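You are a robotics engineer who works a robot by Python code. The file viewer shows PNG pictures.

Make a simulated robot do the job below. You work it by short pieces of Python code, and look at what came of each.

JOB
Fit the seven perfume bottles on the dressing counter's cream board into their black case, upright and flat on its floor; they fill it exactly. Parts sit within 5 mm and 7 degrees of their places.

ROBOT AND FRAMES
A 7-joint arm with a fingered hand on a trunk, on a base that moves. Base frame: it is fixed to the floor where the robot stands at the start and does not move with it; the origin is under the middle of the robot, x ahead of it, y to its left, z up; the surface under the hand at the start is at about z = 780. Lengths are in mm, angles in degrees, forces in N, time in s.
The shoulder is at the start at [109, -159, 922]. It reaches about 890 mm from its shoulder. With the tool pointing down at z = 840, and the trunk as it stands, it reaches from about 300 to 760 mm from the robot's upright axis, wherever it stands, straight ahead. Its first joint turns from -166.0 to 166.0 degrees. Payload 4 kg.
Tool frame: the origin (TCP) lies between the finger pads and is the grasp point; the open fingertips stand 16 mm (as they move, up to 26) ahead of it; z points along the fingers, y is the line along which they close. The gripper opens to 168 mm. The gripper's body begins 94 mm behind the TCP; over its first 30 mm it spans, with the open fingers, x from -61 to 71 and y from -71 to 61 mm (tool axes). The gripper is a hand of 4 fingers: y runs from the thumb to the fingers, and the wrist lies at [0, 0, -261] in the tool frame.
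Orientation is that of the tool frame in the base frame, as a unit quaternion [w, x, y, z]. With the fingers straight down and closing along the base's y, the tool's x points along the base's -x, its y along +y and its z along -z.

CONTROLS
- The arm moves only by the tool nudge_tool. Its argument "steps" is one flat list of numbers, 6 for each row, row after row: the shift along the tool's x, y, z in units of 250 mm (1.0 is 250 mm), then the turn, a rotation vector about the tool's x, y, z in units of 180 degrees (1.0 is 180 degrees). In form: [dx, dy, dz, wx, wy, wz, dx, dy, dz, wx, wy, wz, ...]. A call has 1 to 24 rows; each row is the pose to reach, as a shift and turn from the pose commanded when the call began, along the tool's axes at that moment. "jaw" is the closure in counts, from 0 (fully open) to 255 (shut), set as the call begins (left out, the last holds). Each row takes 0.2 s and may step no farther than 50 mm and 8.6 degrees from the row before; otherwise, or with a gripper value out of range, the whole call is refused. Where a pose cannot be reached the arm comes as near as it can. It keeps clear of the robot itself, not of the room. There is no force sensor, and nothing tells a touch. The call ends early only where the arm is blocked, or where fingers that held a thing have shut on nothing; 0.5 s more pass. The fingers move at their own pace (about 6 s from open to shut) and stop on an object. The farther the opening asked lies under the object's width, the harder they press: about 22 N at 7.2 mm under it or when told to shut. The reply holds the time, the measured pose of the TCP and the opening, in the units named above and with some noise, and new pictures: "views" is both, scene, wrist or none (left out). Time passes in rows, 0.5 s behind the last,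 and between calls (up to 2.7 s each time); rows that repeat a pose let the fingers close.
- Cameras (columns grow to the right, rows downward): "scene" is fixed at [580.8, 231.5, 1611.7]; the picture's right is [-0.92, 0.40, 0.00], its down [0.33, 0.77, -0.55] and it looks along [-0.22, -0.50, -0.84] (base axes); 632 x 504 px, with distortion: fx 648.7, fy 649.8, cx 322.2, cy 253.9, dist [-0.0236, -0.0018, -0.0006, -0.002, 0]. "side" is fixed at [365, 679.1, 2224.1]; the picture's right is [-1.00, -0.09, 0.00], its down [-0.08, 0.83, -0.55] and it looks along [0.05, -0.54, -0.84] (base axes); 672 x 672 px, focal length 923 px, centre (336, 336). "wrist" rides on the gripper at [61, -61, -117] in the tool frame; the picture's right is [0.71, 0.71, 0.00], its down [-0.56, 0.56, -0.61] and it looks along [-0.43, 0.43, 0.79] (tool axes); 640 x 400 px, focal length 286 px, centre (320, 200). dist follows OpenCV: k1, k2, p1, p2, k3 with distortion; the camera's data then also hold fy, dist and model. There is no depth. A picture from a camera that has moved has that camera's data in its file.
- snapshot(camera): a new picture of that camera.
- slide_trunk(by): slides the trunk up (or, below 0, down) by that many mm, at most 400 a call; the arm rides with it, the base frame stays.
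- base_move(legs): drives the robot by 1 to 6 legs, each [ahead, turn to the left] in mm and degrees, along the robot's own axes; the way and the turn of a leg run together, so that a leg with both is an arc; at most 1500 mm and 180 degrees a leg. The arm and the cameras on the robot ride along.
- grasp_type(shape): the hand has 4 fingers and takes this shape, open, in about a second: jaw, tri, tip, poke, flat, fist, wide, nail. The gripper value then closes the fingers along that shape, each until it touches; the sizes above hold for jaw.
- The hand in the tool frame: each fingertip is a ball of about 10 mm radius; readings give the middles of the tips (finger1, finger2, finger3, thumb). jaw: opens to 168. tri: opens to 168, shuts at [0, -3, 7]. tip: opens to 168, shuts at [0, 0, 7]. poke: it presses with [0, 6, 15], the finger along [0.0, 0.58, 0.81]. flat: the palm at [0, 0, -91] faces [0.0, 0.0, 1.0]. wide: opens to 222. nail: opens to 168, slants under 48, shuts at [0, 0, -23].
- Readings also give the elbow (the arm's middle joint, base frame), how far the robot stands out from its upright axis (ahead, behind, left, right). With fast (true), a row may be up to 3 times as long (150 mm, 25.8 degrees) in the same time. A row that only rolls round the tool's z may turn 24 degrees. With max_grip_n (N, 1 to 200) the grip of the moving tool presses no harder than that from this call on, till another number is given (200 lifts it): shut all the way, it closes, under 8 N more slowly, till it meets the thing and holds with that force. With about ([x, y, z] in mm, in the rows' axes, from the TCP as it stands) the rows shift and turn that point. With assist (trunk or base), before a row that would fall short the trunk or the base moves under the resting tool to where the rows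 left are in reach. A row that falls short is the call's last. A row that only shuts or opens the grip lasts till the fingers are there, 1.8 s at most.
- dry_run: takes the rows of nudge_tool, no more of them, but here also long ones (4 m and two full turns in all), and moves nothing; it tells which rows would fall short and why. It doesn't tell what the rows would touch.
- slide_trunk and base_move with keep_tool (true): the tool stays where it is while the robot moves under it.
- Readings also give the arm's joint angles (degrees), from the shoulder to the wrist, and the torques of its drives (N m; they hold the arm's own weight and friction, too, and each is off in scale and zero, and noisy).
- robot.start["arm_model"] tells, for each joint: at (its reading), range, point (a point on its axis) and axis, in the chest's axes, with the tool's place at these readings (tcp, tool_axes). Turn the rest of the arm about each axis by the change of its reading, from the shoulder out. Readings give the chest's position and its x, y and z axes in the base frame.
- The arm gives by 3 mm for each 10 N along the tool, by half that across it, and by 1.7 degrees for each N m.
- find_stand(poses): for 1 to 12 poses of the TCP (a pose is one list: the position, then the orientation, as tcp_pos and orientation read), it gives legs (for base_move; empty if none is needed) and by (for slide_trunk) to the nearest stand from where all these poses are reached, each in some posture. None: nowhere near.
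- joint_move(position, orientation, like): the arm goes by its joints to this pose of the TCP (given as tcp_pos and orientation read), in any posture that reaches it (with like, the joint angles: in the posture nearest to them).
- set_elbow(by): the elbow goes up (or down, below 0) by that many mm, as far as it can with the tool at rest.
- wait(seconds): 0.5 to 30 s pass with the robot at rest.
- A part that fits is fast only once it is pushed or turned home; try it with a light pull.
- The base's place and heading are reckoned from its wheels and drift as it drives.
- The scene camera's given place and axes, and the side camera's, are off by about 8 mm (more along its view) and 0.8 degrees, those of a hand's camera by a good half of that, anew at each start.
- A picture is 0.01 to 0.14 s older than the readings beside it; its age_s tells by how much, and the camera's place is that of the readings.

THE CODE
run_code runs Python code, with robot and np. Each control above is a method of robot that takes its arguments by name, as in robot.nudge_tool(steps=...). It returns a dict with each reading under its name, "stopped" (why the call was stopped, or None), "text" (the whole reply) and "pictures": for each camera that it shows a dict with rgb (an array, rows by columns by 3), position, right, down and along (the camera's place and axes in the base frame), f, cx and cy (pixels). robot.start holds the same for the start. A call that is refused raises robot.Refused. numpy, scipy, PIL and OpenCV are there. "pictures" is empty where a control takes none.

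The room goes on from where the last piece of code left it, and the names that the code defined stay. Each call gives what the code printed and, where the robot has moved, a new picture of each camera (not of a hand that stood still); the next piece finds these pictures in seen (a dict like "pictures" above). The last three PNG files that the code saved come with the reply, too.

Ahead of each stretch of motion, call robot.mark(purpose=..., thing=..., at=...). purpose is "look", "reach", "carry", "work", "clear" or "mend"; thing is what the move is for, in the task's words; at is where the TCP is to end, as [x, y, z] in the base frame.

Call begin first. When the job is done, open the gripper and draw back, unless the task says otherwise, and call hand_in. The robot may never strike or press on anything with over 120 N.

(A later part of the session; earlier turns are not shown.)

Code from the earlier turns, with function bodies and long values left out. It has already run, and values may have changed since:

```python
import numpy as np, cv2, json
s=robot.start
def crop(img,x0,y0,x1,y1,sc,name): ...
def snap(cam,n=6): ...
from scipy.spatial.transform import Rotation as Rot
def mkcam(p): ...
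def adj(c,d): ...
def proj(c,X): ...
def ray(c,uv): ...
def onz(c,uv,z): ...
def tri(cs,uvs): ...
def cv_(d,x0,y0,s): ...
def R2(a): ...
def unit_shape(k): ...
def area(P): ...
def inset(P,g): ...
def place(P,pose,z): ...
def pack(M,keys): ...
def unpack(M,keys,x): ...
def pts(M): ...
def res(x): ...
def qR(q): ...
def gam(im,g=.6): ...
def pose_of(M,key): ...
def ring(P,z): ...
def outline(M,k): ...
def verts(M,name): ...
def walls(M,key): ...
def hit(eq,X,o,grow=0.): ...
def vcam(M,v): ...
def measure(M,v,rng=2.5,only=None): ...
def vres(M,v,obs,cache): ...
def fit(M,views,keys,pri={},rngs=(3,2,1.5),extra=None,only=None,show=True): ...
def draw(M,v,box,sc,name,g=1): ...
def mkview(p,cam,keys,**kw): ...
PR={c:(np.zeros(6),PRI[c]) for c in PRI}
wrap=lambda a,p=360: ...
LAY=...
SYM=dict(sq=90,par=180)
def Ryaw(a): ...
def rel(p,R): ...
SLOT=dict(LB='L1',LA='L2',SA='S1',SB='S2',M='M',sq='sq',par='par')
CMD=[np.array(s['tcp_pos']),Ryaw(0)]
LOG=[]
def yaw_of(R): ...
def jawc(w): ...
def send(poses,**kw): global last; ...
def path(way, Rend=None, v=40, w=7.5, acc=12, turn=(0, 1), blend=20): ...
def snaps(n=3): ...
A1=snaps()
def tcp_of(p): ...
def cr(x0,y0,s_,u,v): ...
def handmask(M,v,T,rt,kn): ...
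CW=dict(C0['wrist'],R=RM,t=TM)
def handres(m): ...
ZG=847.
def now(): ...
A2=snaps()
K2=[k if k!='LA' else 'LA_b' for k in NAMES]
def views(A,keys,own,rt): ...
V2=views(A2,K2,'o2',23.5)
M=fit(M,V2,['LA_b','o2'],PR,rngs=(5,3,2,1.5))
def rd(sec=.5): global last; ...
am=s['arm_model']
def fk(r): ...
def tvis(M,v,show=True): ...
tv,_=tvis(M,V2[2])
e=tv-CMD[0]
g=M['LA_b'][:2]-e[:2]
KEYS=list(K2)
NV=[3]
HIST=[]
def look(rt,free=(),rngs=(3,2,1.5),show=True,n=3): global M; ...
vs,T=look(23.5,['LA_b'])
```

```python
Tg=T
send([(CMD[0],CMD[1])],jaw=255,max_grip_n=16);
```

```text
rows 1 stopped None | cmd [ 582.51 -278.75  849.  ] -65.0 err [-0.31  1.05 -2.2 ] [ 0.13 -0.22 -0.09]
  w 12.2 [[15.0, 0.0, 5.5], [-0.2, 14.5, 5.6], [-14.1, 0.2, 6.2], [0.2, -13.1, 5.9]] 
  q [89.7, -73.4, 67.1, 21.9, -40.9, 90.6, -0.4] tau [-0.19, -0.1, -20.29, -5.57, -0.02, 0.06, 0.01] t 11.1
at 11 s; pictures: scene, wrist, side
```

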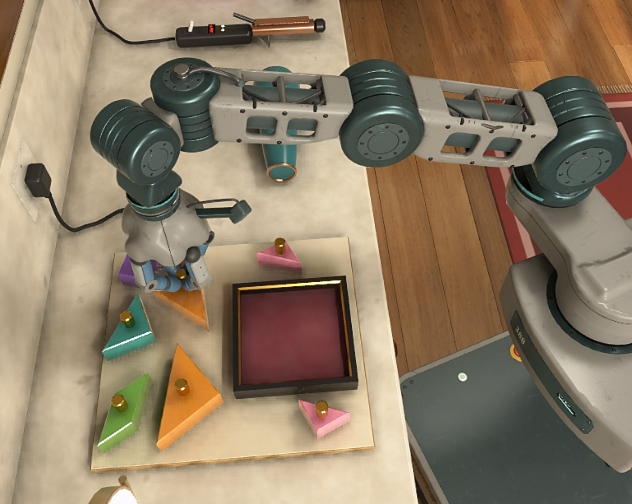

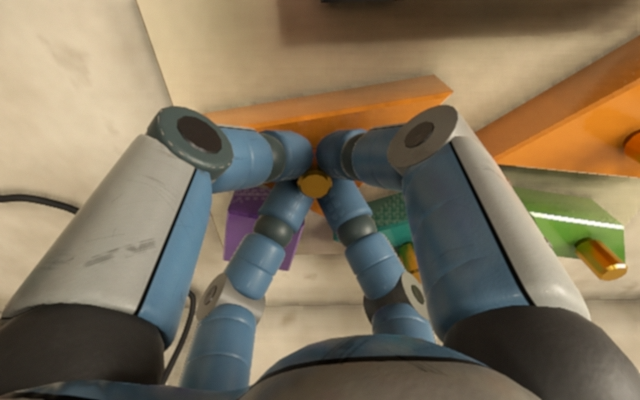

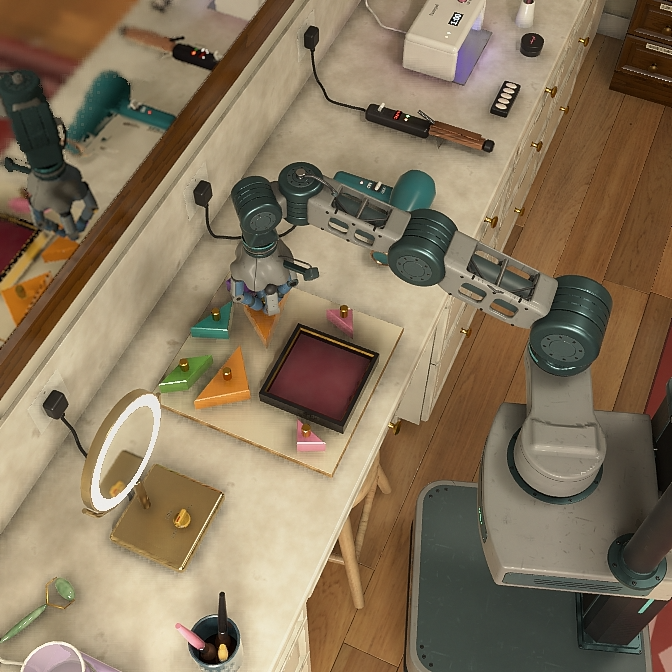

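```python
def target(k,out=.004):
    c,a=LAY[SLOT[k]]; th=M['case'][2]-90
    return np.r_[M['case'][:2]+R2(th)@np.array(c)*M['q'][0]*(1+out),wrap(th+a)]
E=np.array([0,1.5,-1.5])
tg=target('LA'); dy=wrap(tg[2]-M['LA_b'][2]); print(tg,dy)
robot.mark(purpose='carry',thing='large orange perfume bottle',at=[float(tg[0]),float(tg[1]),859.])
p=tg[:2]-E[:2]
pp=path([np.r_[CMD[0][:2],925],np.r_[p,925],np.r_[p,883]],Ryaw(yaw_of(CMD[1])+dy),v=28,w=8,acc=8,turn=(.24,.84),blend=16); print(len(pp))
send(pp)
t,R=now()
M['LA_h']=np.r_[t[:2],tg[2],t[2]-23.5,0,0]; KEYS[KEYS.index('LA_b')]='LA_h'
PR['LA_h']=(M['LA_h'].copy(),np.array([5,5,5,3,2,2.]))
vs,T=look(15,['LA_h'],rngs=(4,3,2,1.5)); print('to go',tg-M['LA_h'][:3],'in hand',M['LA_h'][[0,1,3]]-T[0])
draw(M,vs[0],(200,220,390,410),6,'a.png',.7);draw(M,vs[1],(245,280,395,440),7,'b.png',.7);draw(M,vs[2],(80,0,570,330),3,'c.png',.7)
```

```text
[ 453.79 -192.94  -18.7 ] 82.80190526261248
18
rows 18 stopped None | cmd [ 453.79 -194.44  883.  ] 17.8 err [-0.19 -0.26 -0.7 ] [0.3  0.28 0.14]
  w 12.2 [[15.0, 0.0, 5.5], [-0.2, 14.5, 5.6], [-14.1, 0.2, 6.2], [0.2, -13.1, 5.9]] 
  q [125.1, -111.6, 59.4, 30.3, -68.6, 90.5, -52.8] tau [-0.13, -0.02, -19.79, -5.27, -0.02, 0.01, 0.07] t 15.1
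now [ 454.03 -193.45  883.27] 17.9 err [0.24 0.99 0.27] [0.2  0.29 0.1 ]
LA_h [ 453.36 -193.14  -18.12  859.63    0.13   -0.33] [0.14 0.25 0.1  0.21 0.66 0.33]
o4 [ 0.35  0.83 -0.13  0.14 -0.08 -0.03] [0.3  0.32 0.14 0.07 0.07 0.04]
mad px [('scene', 1070, 0.1), ('side', 761, 0.08), ('wrist', 294, 0.13)]
vis tcp [ 454.03 -193.1   883.71] 17.87 err [0.25 1.34 0.71] [0.04 0.28 0.07] | read err [-0.19 -0.26 -0.7 ]
to go [ 0.43  0.2  -0.59] in hand [ -0.67  -0.04 -24.08]
at 15 s; pictures: scene, wrist, side, a.png, b.png, c.png
```

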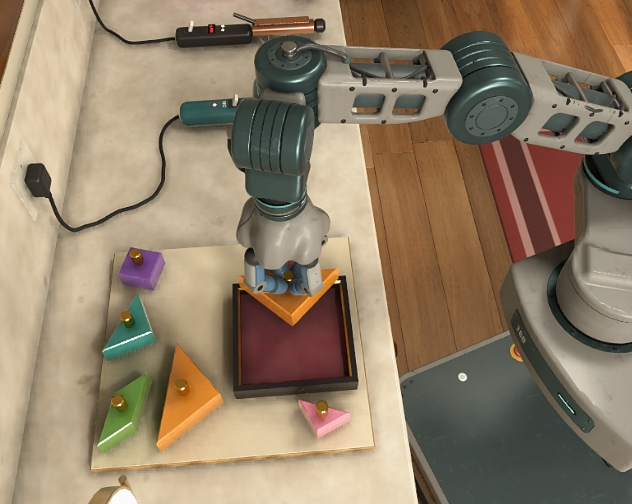

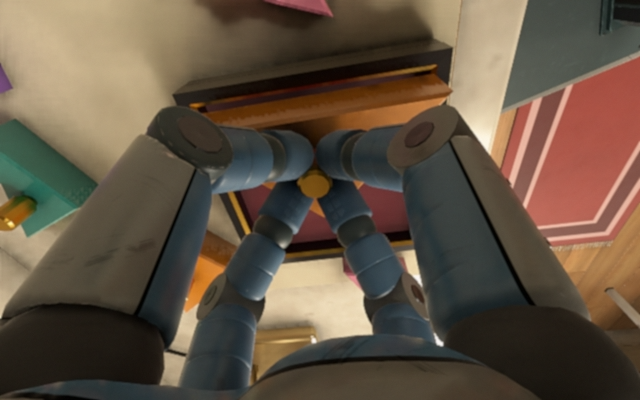

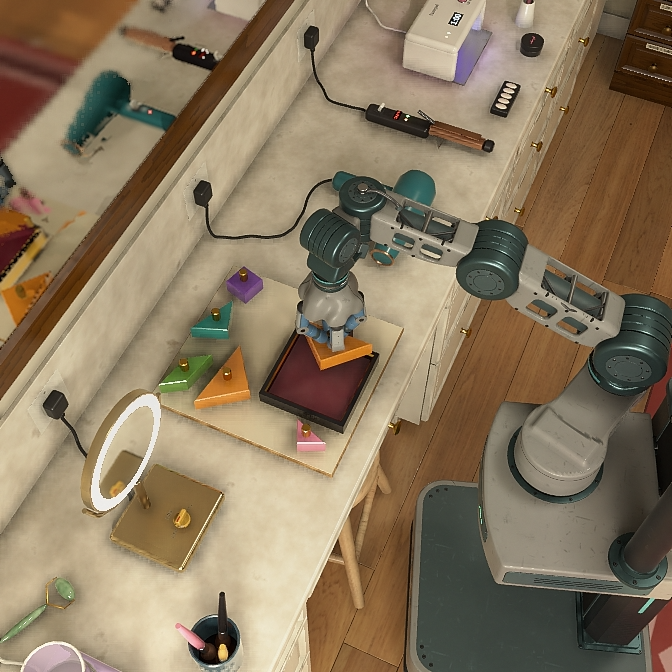

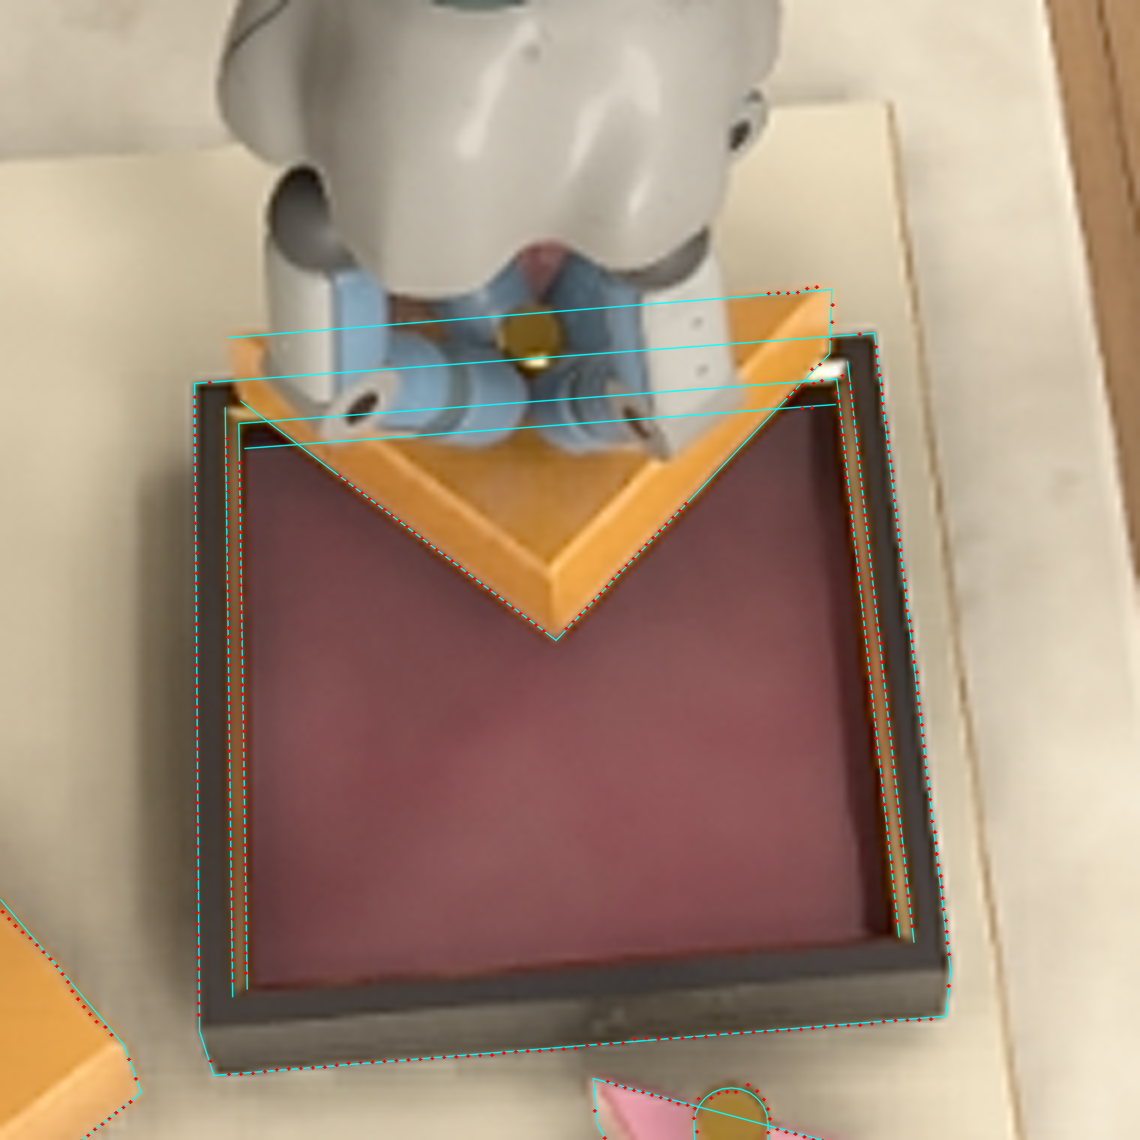

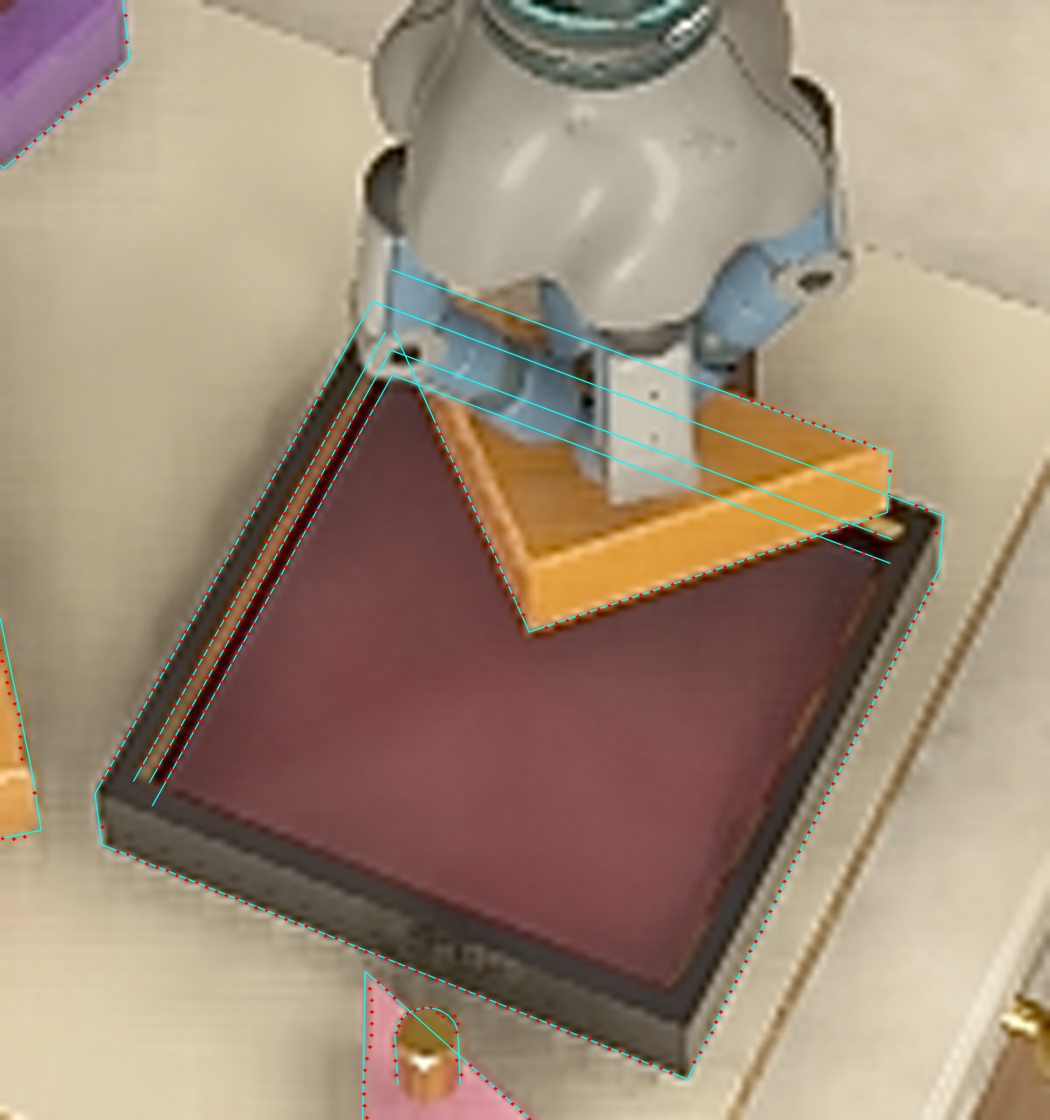

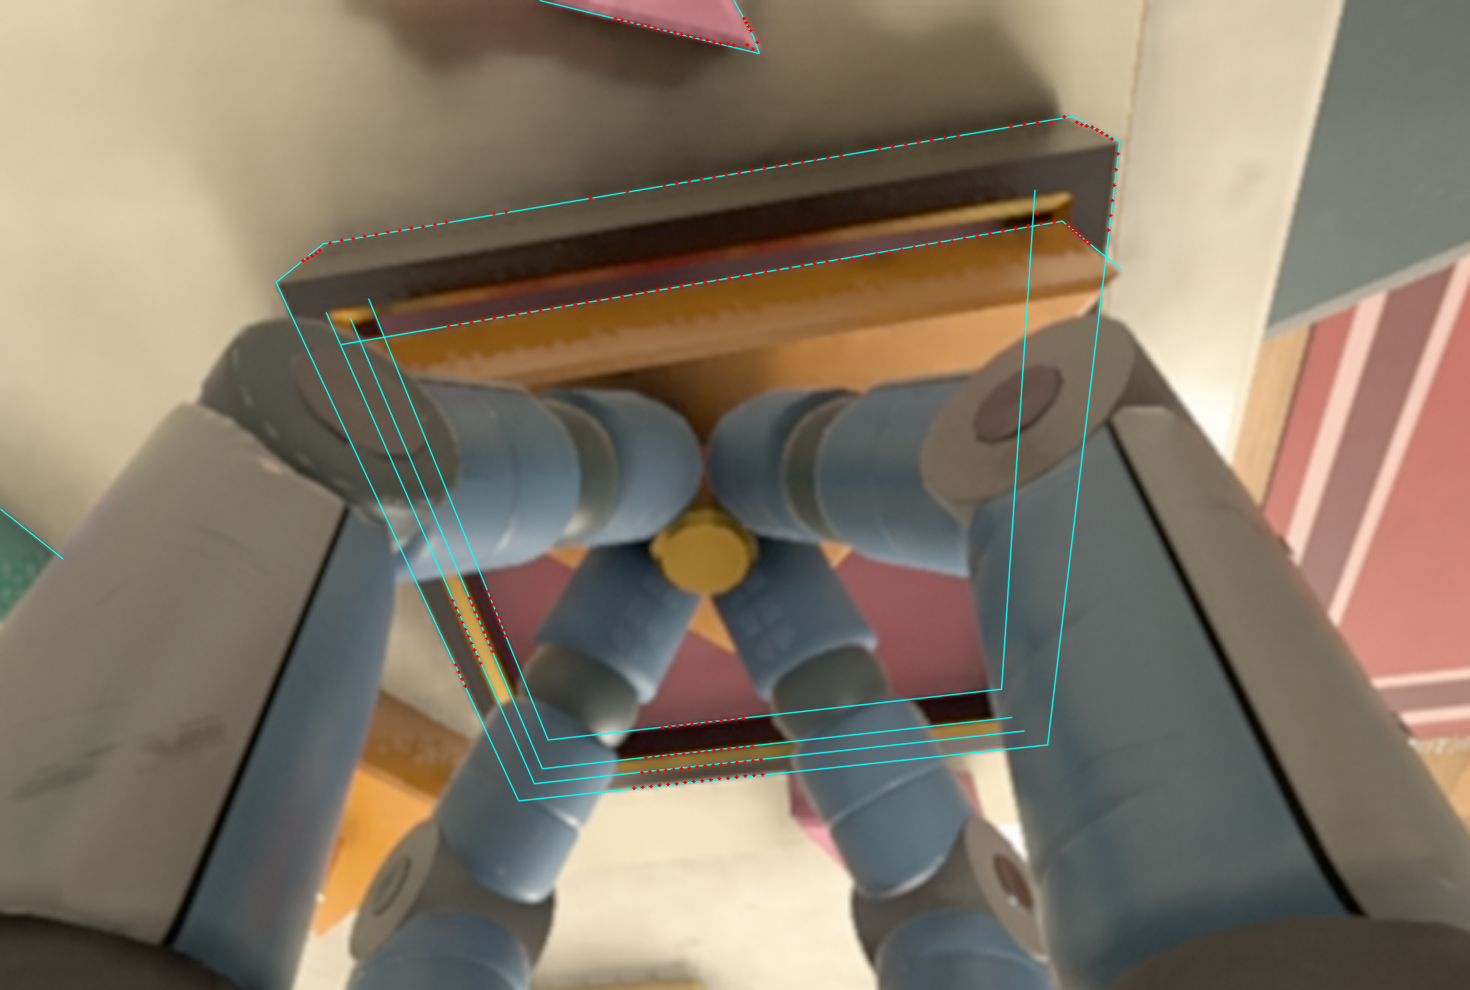

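```python
ZF=M['zb'][0]+M['hf'][0]+M['h'][0]
def lower(k,tg,extra=.7,dz=None):
    h=M[k+'_h']; t,R=pose_of(M,k+'_h'); b=t-R[:,2]*M['h'][0]*.5
    d=np.r_[tg[:2]-b[:2],0]; dz=ZF-h[3]-extra if dz is None else dz; c0=CMD[0].copy()
    pp=path([c0+d+[0,0,-3],c0+d+[0,0,dz]],Ryaw(yaw_of(CMD[1])+wrap(tg[2]-h[2],SYM.get(k,360))),v=6,acc=2,turn=(0,.15),blend=1)
    send(pp); M[k+'_h']=np.r_[tg[:2],h[2]+wrap(tg[2]-h[2],SYM.get(k,360)),max(ZF,h[3]+dz),h[4:]]; PR[k+'_h']=(M[k+'_h'].copy(),np.array([3,3,3,3,1,1.]))
def show3(vs):
    draw(M,vs[0],(200,220,390,410),5,'a.png',.7);draw(M,vs[2],(80,0,570,330),2,'c.png',.7)
M['LA_h0']=M['LA_h'].copy()
lower('LA',tg)
vs,T=look(15,['LA_h']); print('to go',tg-M['LA_h'][:3],'over floor',M['LA_h'][3]-ZF,'in hand',M['LA_h'][[0,1,3]]-T[0])
```

```text
rows 7 stopped None | cmd [ 454.13 -194.28  858.62] 17.21 err [-0.73 -1.52  0.38] [ 0.05 -0.34  0.04]
  w 12.2 [[15.0, 0.0, 5.5], [-0.2, 14.5, 5.6], [-14.1, 0.2, 6.2], [0.2, -13.1, 5.9]] 
  q [128.8, -114.6, 65.3, 23.9, -70.6, 90.6, -50.9] tau [0.08, -0.38, -18.79, -4.5, -0.1, -0.03, 0.05] t 16.7
LA_h [ 453.26 -192.7   -18.64  836.68    0.21   -0.44] [0.27 0.59 0.33 0.99 0.6  0.72]
o5 [ 0.67  0.36 -0.39  0.19 -0.06 -0.07] [0.33 0.31 0.15 0.08 0.08 0.04]
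mad px [('scene', 1057, 0.1), ('side', 736, 0.08), ('wrist', 206, 0.14)]
vis tcp [ 453.83 -192.78  860.44] 17.4 err [-0.3   1.5   1.82] [-0.17 -0.3   0.19] | read err [-0.73 -1.52  0.38]
to go [ 0.52 -0.24 -0.06] over floor 0.7334160225493633 in hand [ -0.57   0.08 -23.76]
at 17 s; pictures: scene, wrist, side
```

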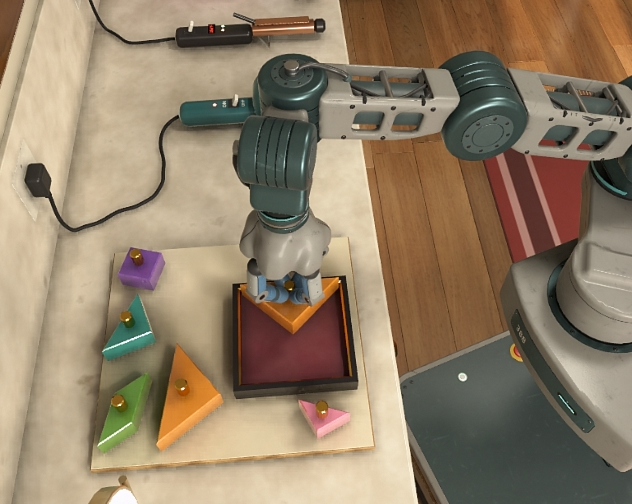

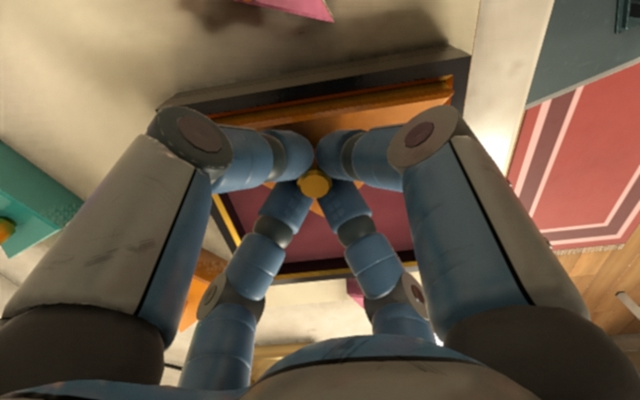

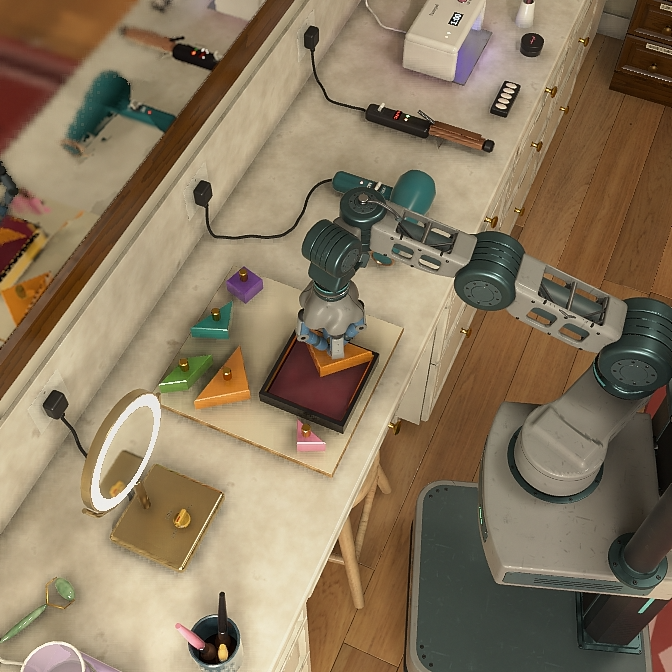

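```python
E=np.array([-.1,1.5,0.])
WORD=dict(LA='large orange perfume bottle',LB='second large orange perfume bottle',M='teal perfume bottle',par='green perfume bottle',sq='purple perfume bottle',SA='small pink perfume bottle',SB='second small pink perfume bottle')
def release(k):
    robot.mark(purpose='clear',thing=WORD[k],at=[float(CMD[0][0]),float(CMD[0][1]),900.])
    send([(CMD[0],CMD[1])],jaw=jawc(27))
    M[k+'_in']=M[k+'_h'][:3].copy(); KEYS[KEYS.index(k+'_h')]=k+'_in'
def reach(k,yaw,key=None):
    key=key or k; g=M[key][:2]-E[:2]
    robot.mark(purpose='reach',thing=WORD[k],at=[float(M[key][0]),float(M[key][1]),849.])
    c0=CMD[0].copy(); L=np.linalg.norm(g-c0[:2]); tot=L+(905-c0[2])+(905-849)
    pp=path([np.r_[c0[:2],905],np.r_[g,905],np.r_[g,849]],Ryaw(yaw),v=28,w=8,acc=5,turn=(30/tot,1-40/tot),blend=18)
    send(pp)
def atcap(k,free=(),key=None):
    key=key or k; vs,T=look(23,[key]+list(free)); print('cap - tcp',M[key][:2]-T[0][:2])
    for f in free: print(f,'off place',M[f]-target(f.split('_')[0]))
    return vs,T
release('LA'); reach('LB',10)
vs,T=atcap('LB',['LA_in']); show3(vs)
```

```text
rows 1 stopped None | cmd [ 454.13 -194.28  858.62] 17.21 err [-1.43  1.18 -0.02] [ 0.03 -0.23  0.04]
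  w 28.6 [[21.9, 0.9, 7.8], [0.3, 23.6, 6.5], [-22.8, 0.3, 5.7], [0.5, -22.6, 6.8]] 
  q [128.8, -114.7, 65.5, 23.7, -70.6, 90.6, -50.8] tau [0.49, -0.23, -18.51, -4.86, -0.06, 0.03, 0.02] t 17.7
rows 16 stopped None | cmd [ 629.2  -122.15  849.  ] 10.0 err [-0.8   2.45 -0.8 ] [-0.01  0.11  0.21]
  w 28.6 [[21.9, 0.9, 7.8], [0.3, 23.6, 6.5], [-22.8, 0.3, 5.7], [0.5, -22.6, 6.8]] 
  q [78.0, -76.8, 66.7, 22.8, -45.6, 90.0, -55.8] tau [1.29, -0.05, -19.44, -4.85, -0.07, 0.0, 0.04] t 21.9
LB [ 629.17 -120.55   63.25] [0.08 0.09 0.08]
LA_in [ 453.37 -193.    -18.75] [0.1  0.08 0.1 ]
o6 [-0.58  1.52 -0.73  0.01 -0.1   0.11] [0.24 0.22 0.12 0.09 0.05 0.03]
mad px [('scene', 846, 0.09), ('side', 645, 0.07), ('wrist', 409, 0.15)]
vis tcp [ 628.08 -119.12  849.47] 10.05 err [-1.12  3.04  0.47] [-0.07  0.19  0.05] | read err [-0.8   2.45 -0.8 ]
cap - tcp [ 1.08 -1.43]
LA_in off place [-0.42 -0.06 -0.04]
at 22 s; pictures: scene, wrist, side, a.png, c.png
```

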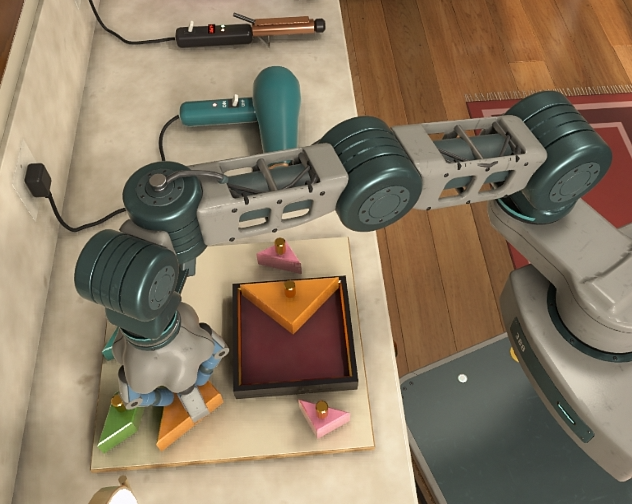

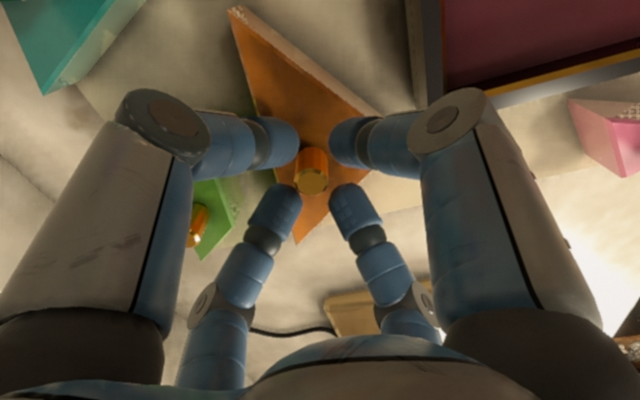

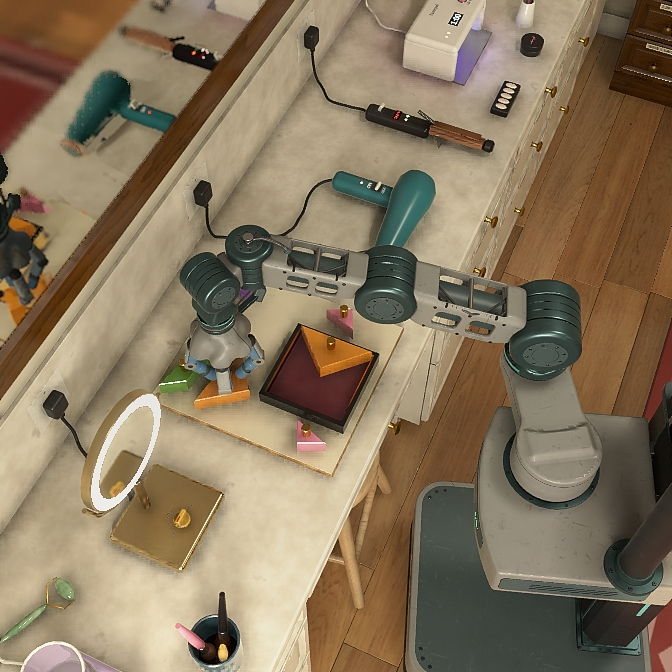

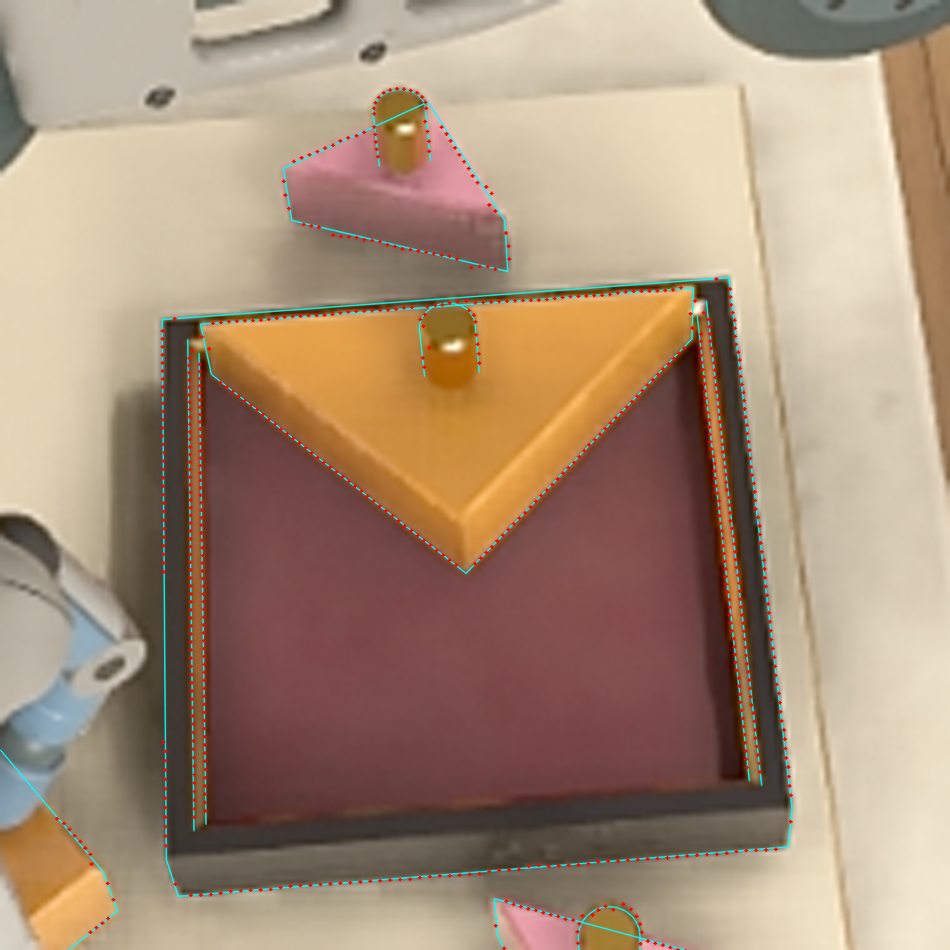

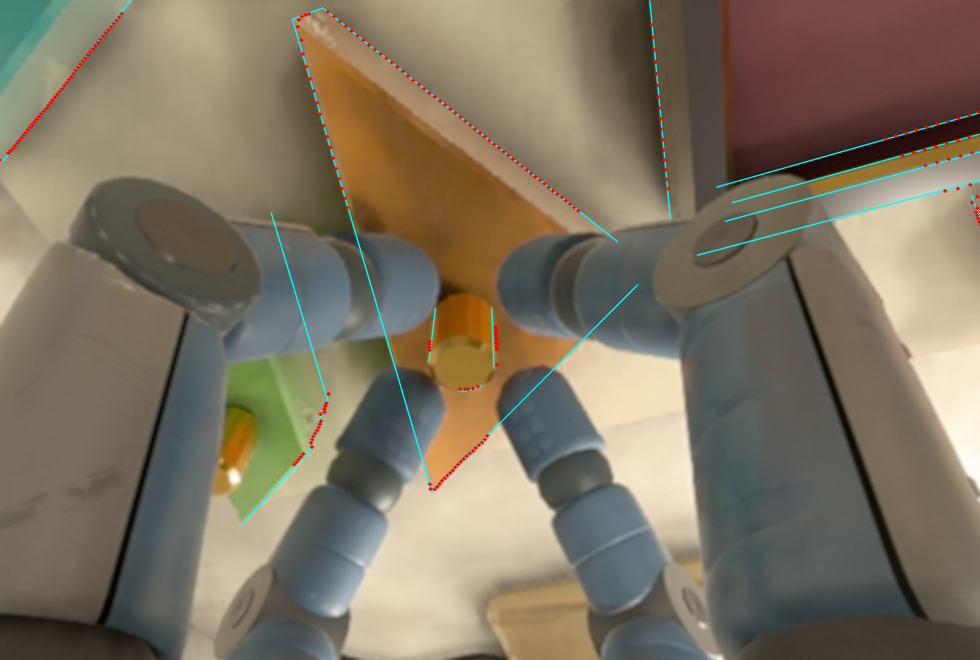

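```python
def grip(k,T,key=None):
    key=key or k; d=M[key][:2]-T[0][:2]
    if np.linalg.norm(d)>.7:
        p=CMD[0]+np.r_[d,0]; r=send([(p,CMD[1]),(p,CMD[1])],jaw=255,max_grip_n=16)
    else: r=send([(CMD[0],CMD[1])],jaw=255,max_grip_n=16)
    return r
def carry(k,key=None,zh=895.):
    global tg
    key=key or k; tg=target(k); dy=wrap(tg[2]-M[key][2],SYM.get(k,360)); tg[2]=M[key][2]+dy
    robot.mark(purpose='carry',thing=WORD[k],at=[float(tg[0]),float(tg[1]),860.])
    p=tg[:2]-EP; c0=CMD[0].copy(); tot=np.linalg.norm(p-c0[:2])+(934-c0[2])+(934-zh)
    send(path([np.r_[c0[:2],934],np.r_[p,934],np.r_[p,zh]],Ryaw(yaw_of(CMD[1])+dy),v=28,w=8,acc=6,turn=(66/tot,1-25/tot),blend=15))
    t,R=now(); M[k+'_h']=np.r_[t[:2],tg[2],t[2]-23.8,0,0]; KEYS[KEYS.index(key)]=k+'_h'; PR[k+'_h']=(M[k+'_h'].copy(),np.array([5,5,5,3,1,1.]))
def held(k,free=(),rngs=(4,3,2,1.5)):
    vs,T=look(15,[k+'_h']+list(free),rngs=rngs); h=M[k+'_h']
    print('to go',tg-h[:3],'over floor',round(h[3]-ZF,2),'in hand',h[[0,1,3]]-T[0]); return vs,T
EP=np.array([-.5,1.4])
r=grip('LB',T)
if 9<r['gripper_width']<16:
    carry('LB'); vs,T=held('LB'); show3(vs)
```

```text
rows 2 stopped None | cmd [ 630.29 -123.58  849.  ] 10.0 err [-2.29  1.68 -0.9 ] [-0.01  0.11  0.21]
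  w 10.7 [[16.8, -0.3, 6.8], [0.4, 17.8, 7.5], [-16.6, 0.4, 6.8], [-0.2, -15.6, 7.4]] 
  q [77.7, -76.2, 66.5, 22.9, -45.6, 90.0, -56.1] tau [-0.29, 0.38, -18.58, -4.71, 0.05, 0.12, -0.03] t 22.8
rows 13 stopped None | cmd [ 514.47 -164.6   895.  ] 18.05 err [-2.37 -0.9   0.2 ] [-0.05  0.34 -0.1 ]
  w 12.8 [[13.4, 0.0, 6.0], [0.4, 14.4, 6.7], [-15.8, -0.5, 5.9], [0.3, -13.3, 4.8]] 
  q [105.6, -99.0, 56.8, 32.7, -58.9, 90.8, -55.7] tau [0.27, -0.16, -19.4, -5.06, 0.07, 0.06, 0.04] t 25.9
now [ 512.57 -163.56  895.68] 17.97 err [-1.9   1.05  0.68] [-0.03  0.27 -0.07]
LB_h [ 513.75 -164.17   72.29  870.58   -0.44   -0.76] [0.12 0.35 0.17 0.46 0.74 0.33]
o7 [-2.22 -0.04 -1.71 -0.02  0.29 -0.14] [0.22 0.25 0.13 0.08 0.04 0.03]
mad px [('scene', 840, 0.1), ('side', 586, 0.1), ('wrist', 442, 0.18)]
vis tcp [ 513.48 -165.19  897.02] 18.26 err [-0.99 -0.59  2.02] [0.06 0.39 0.22] | read err [-2.37 -0.9   0.2 ]
to go [ 0.22  0.97 -1.  ] over floor 34.64 in hand [  0.27   1.02 -26.44]
at 26 s; pictures: scene, wrist, side, a.png, c.png
```

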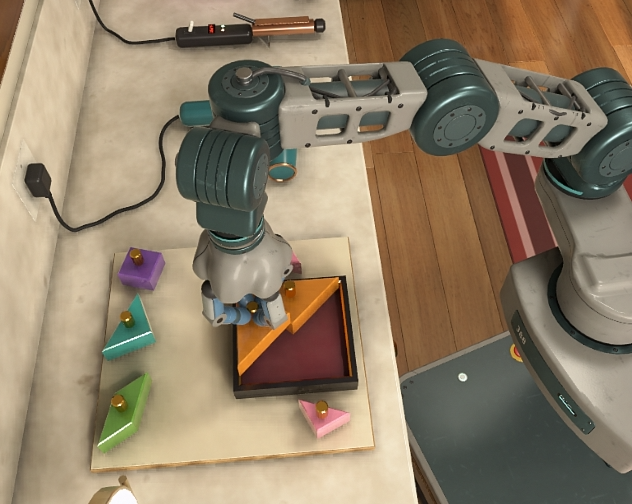

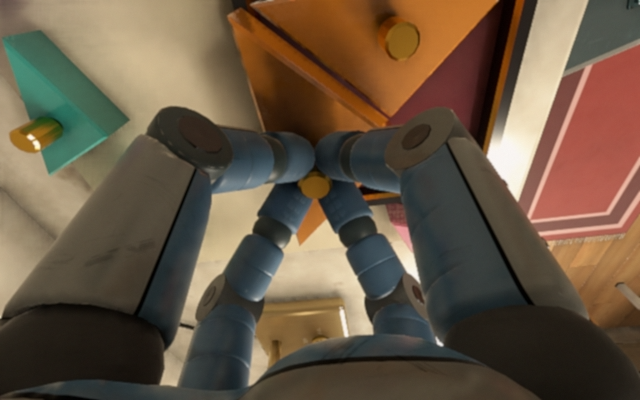

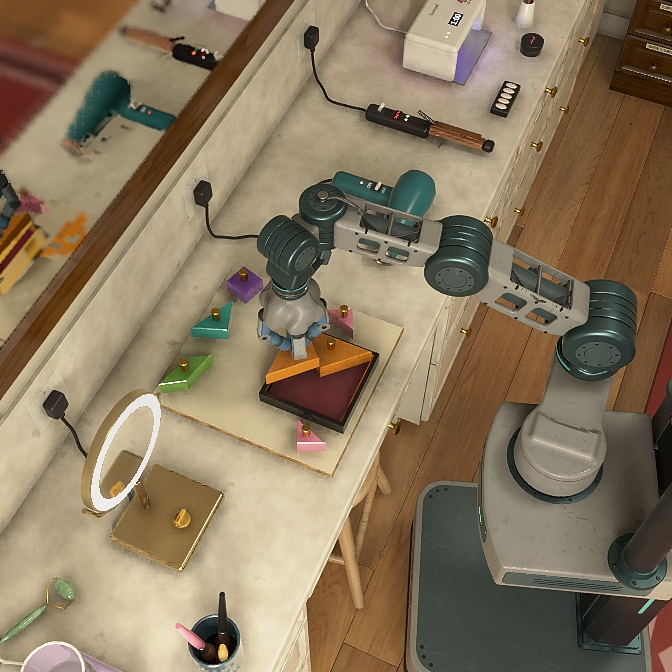

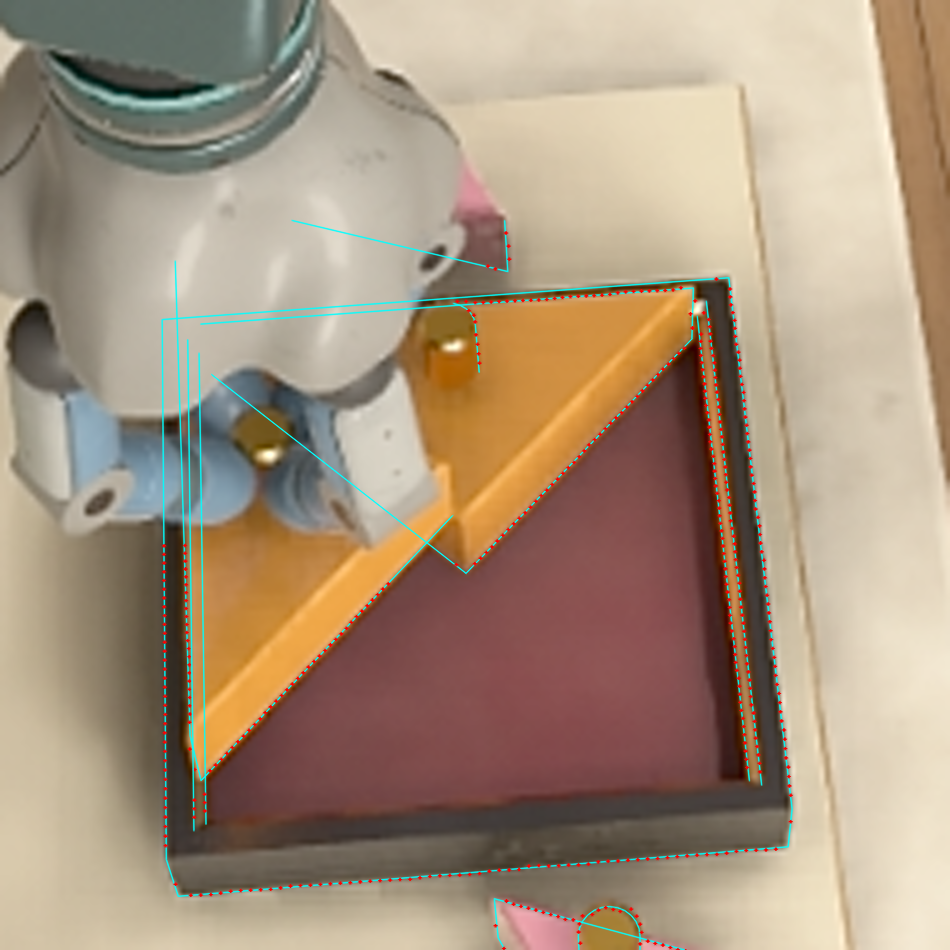

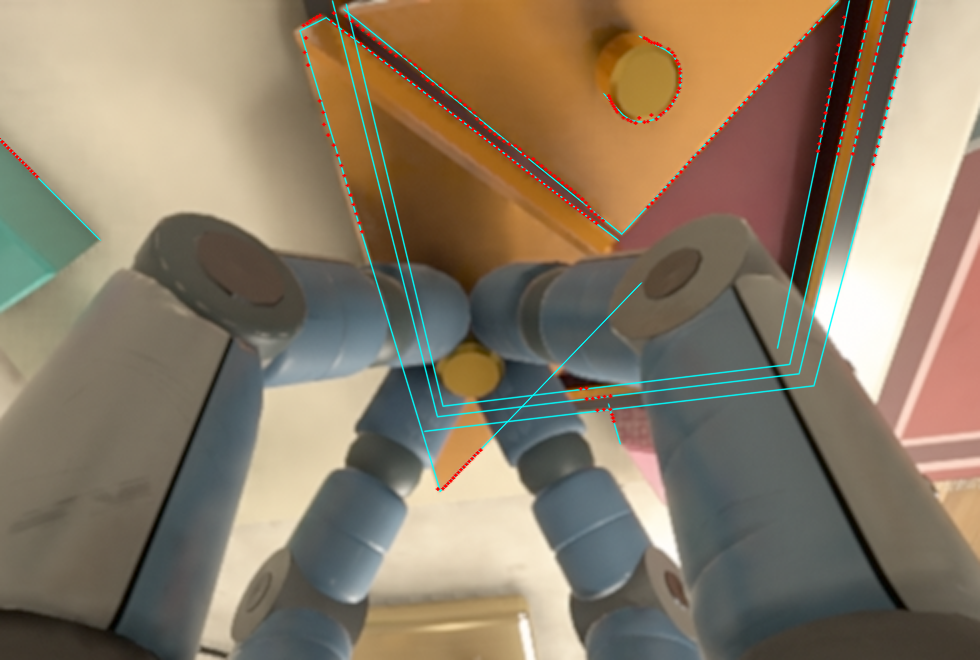

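```python
crop(gam(vs[2]['img'],.7),140,0,500,290,4,'a.png')
draw(M,vs[2],(210,0,450,150),6,'b.png',.7)
```

```text
at 26 s; pictures: a.png, b.png
```

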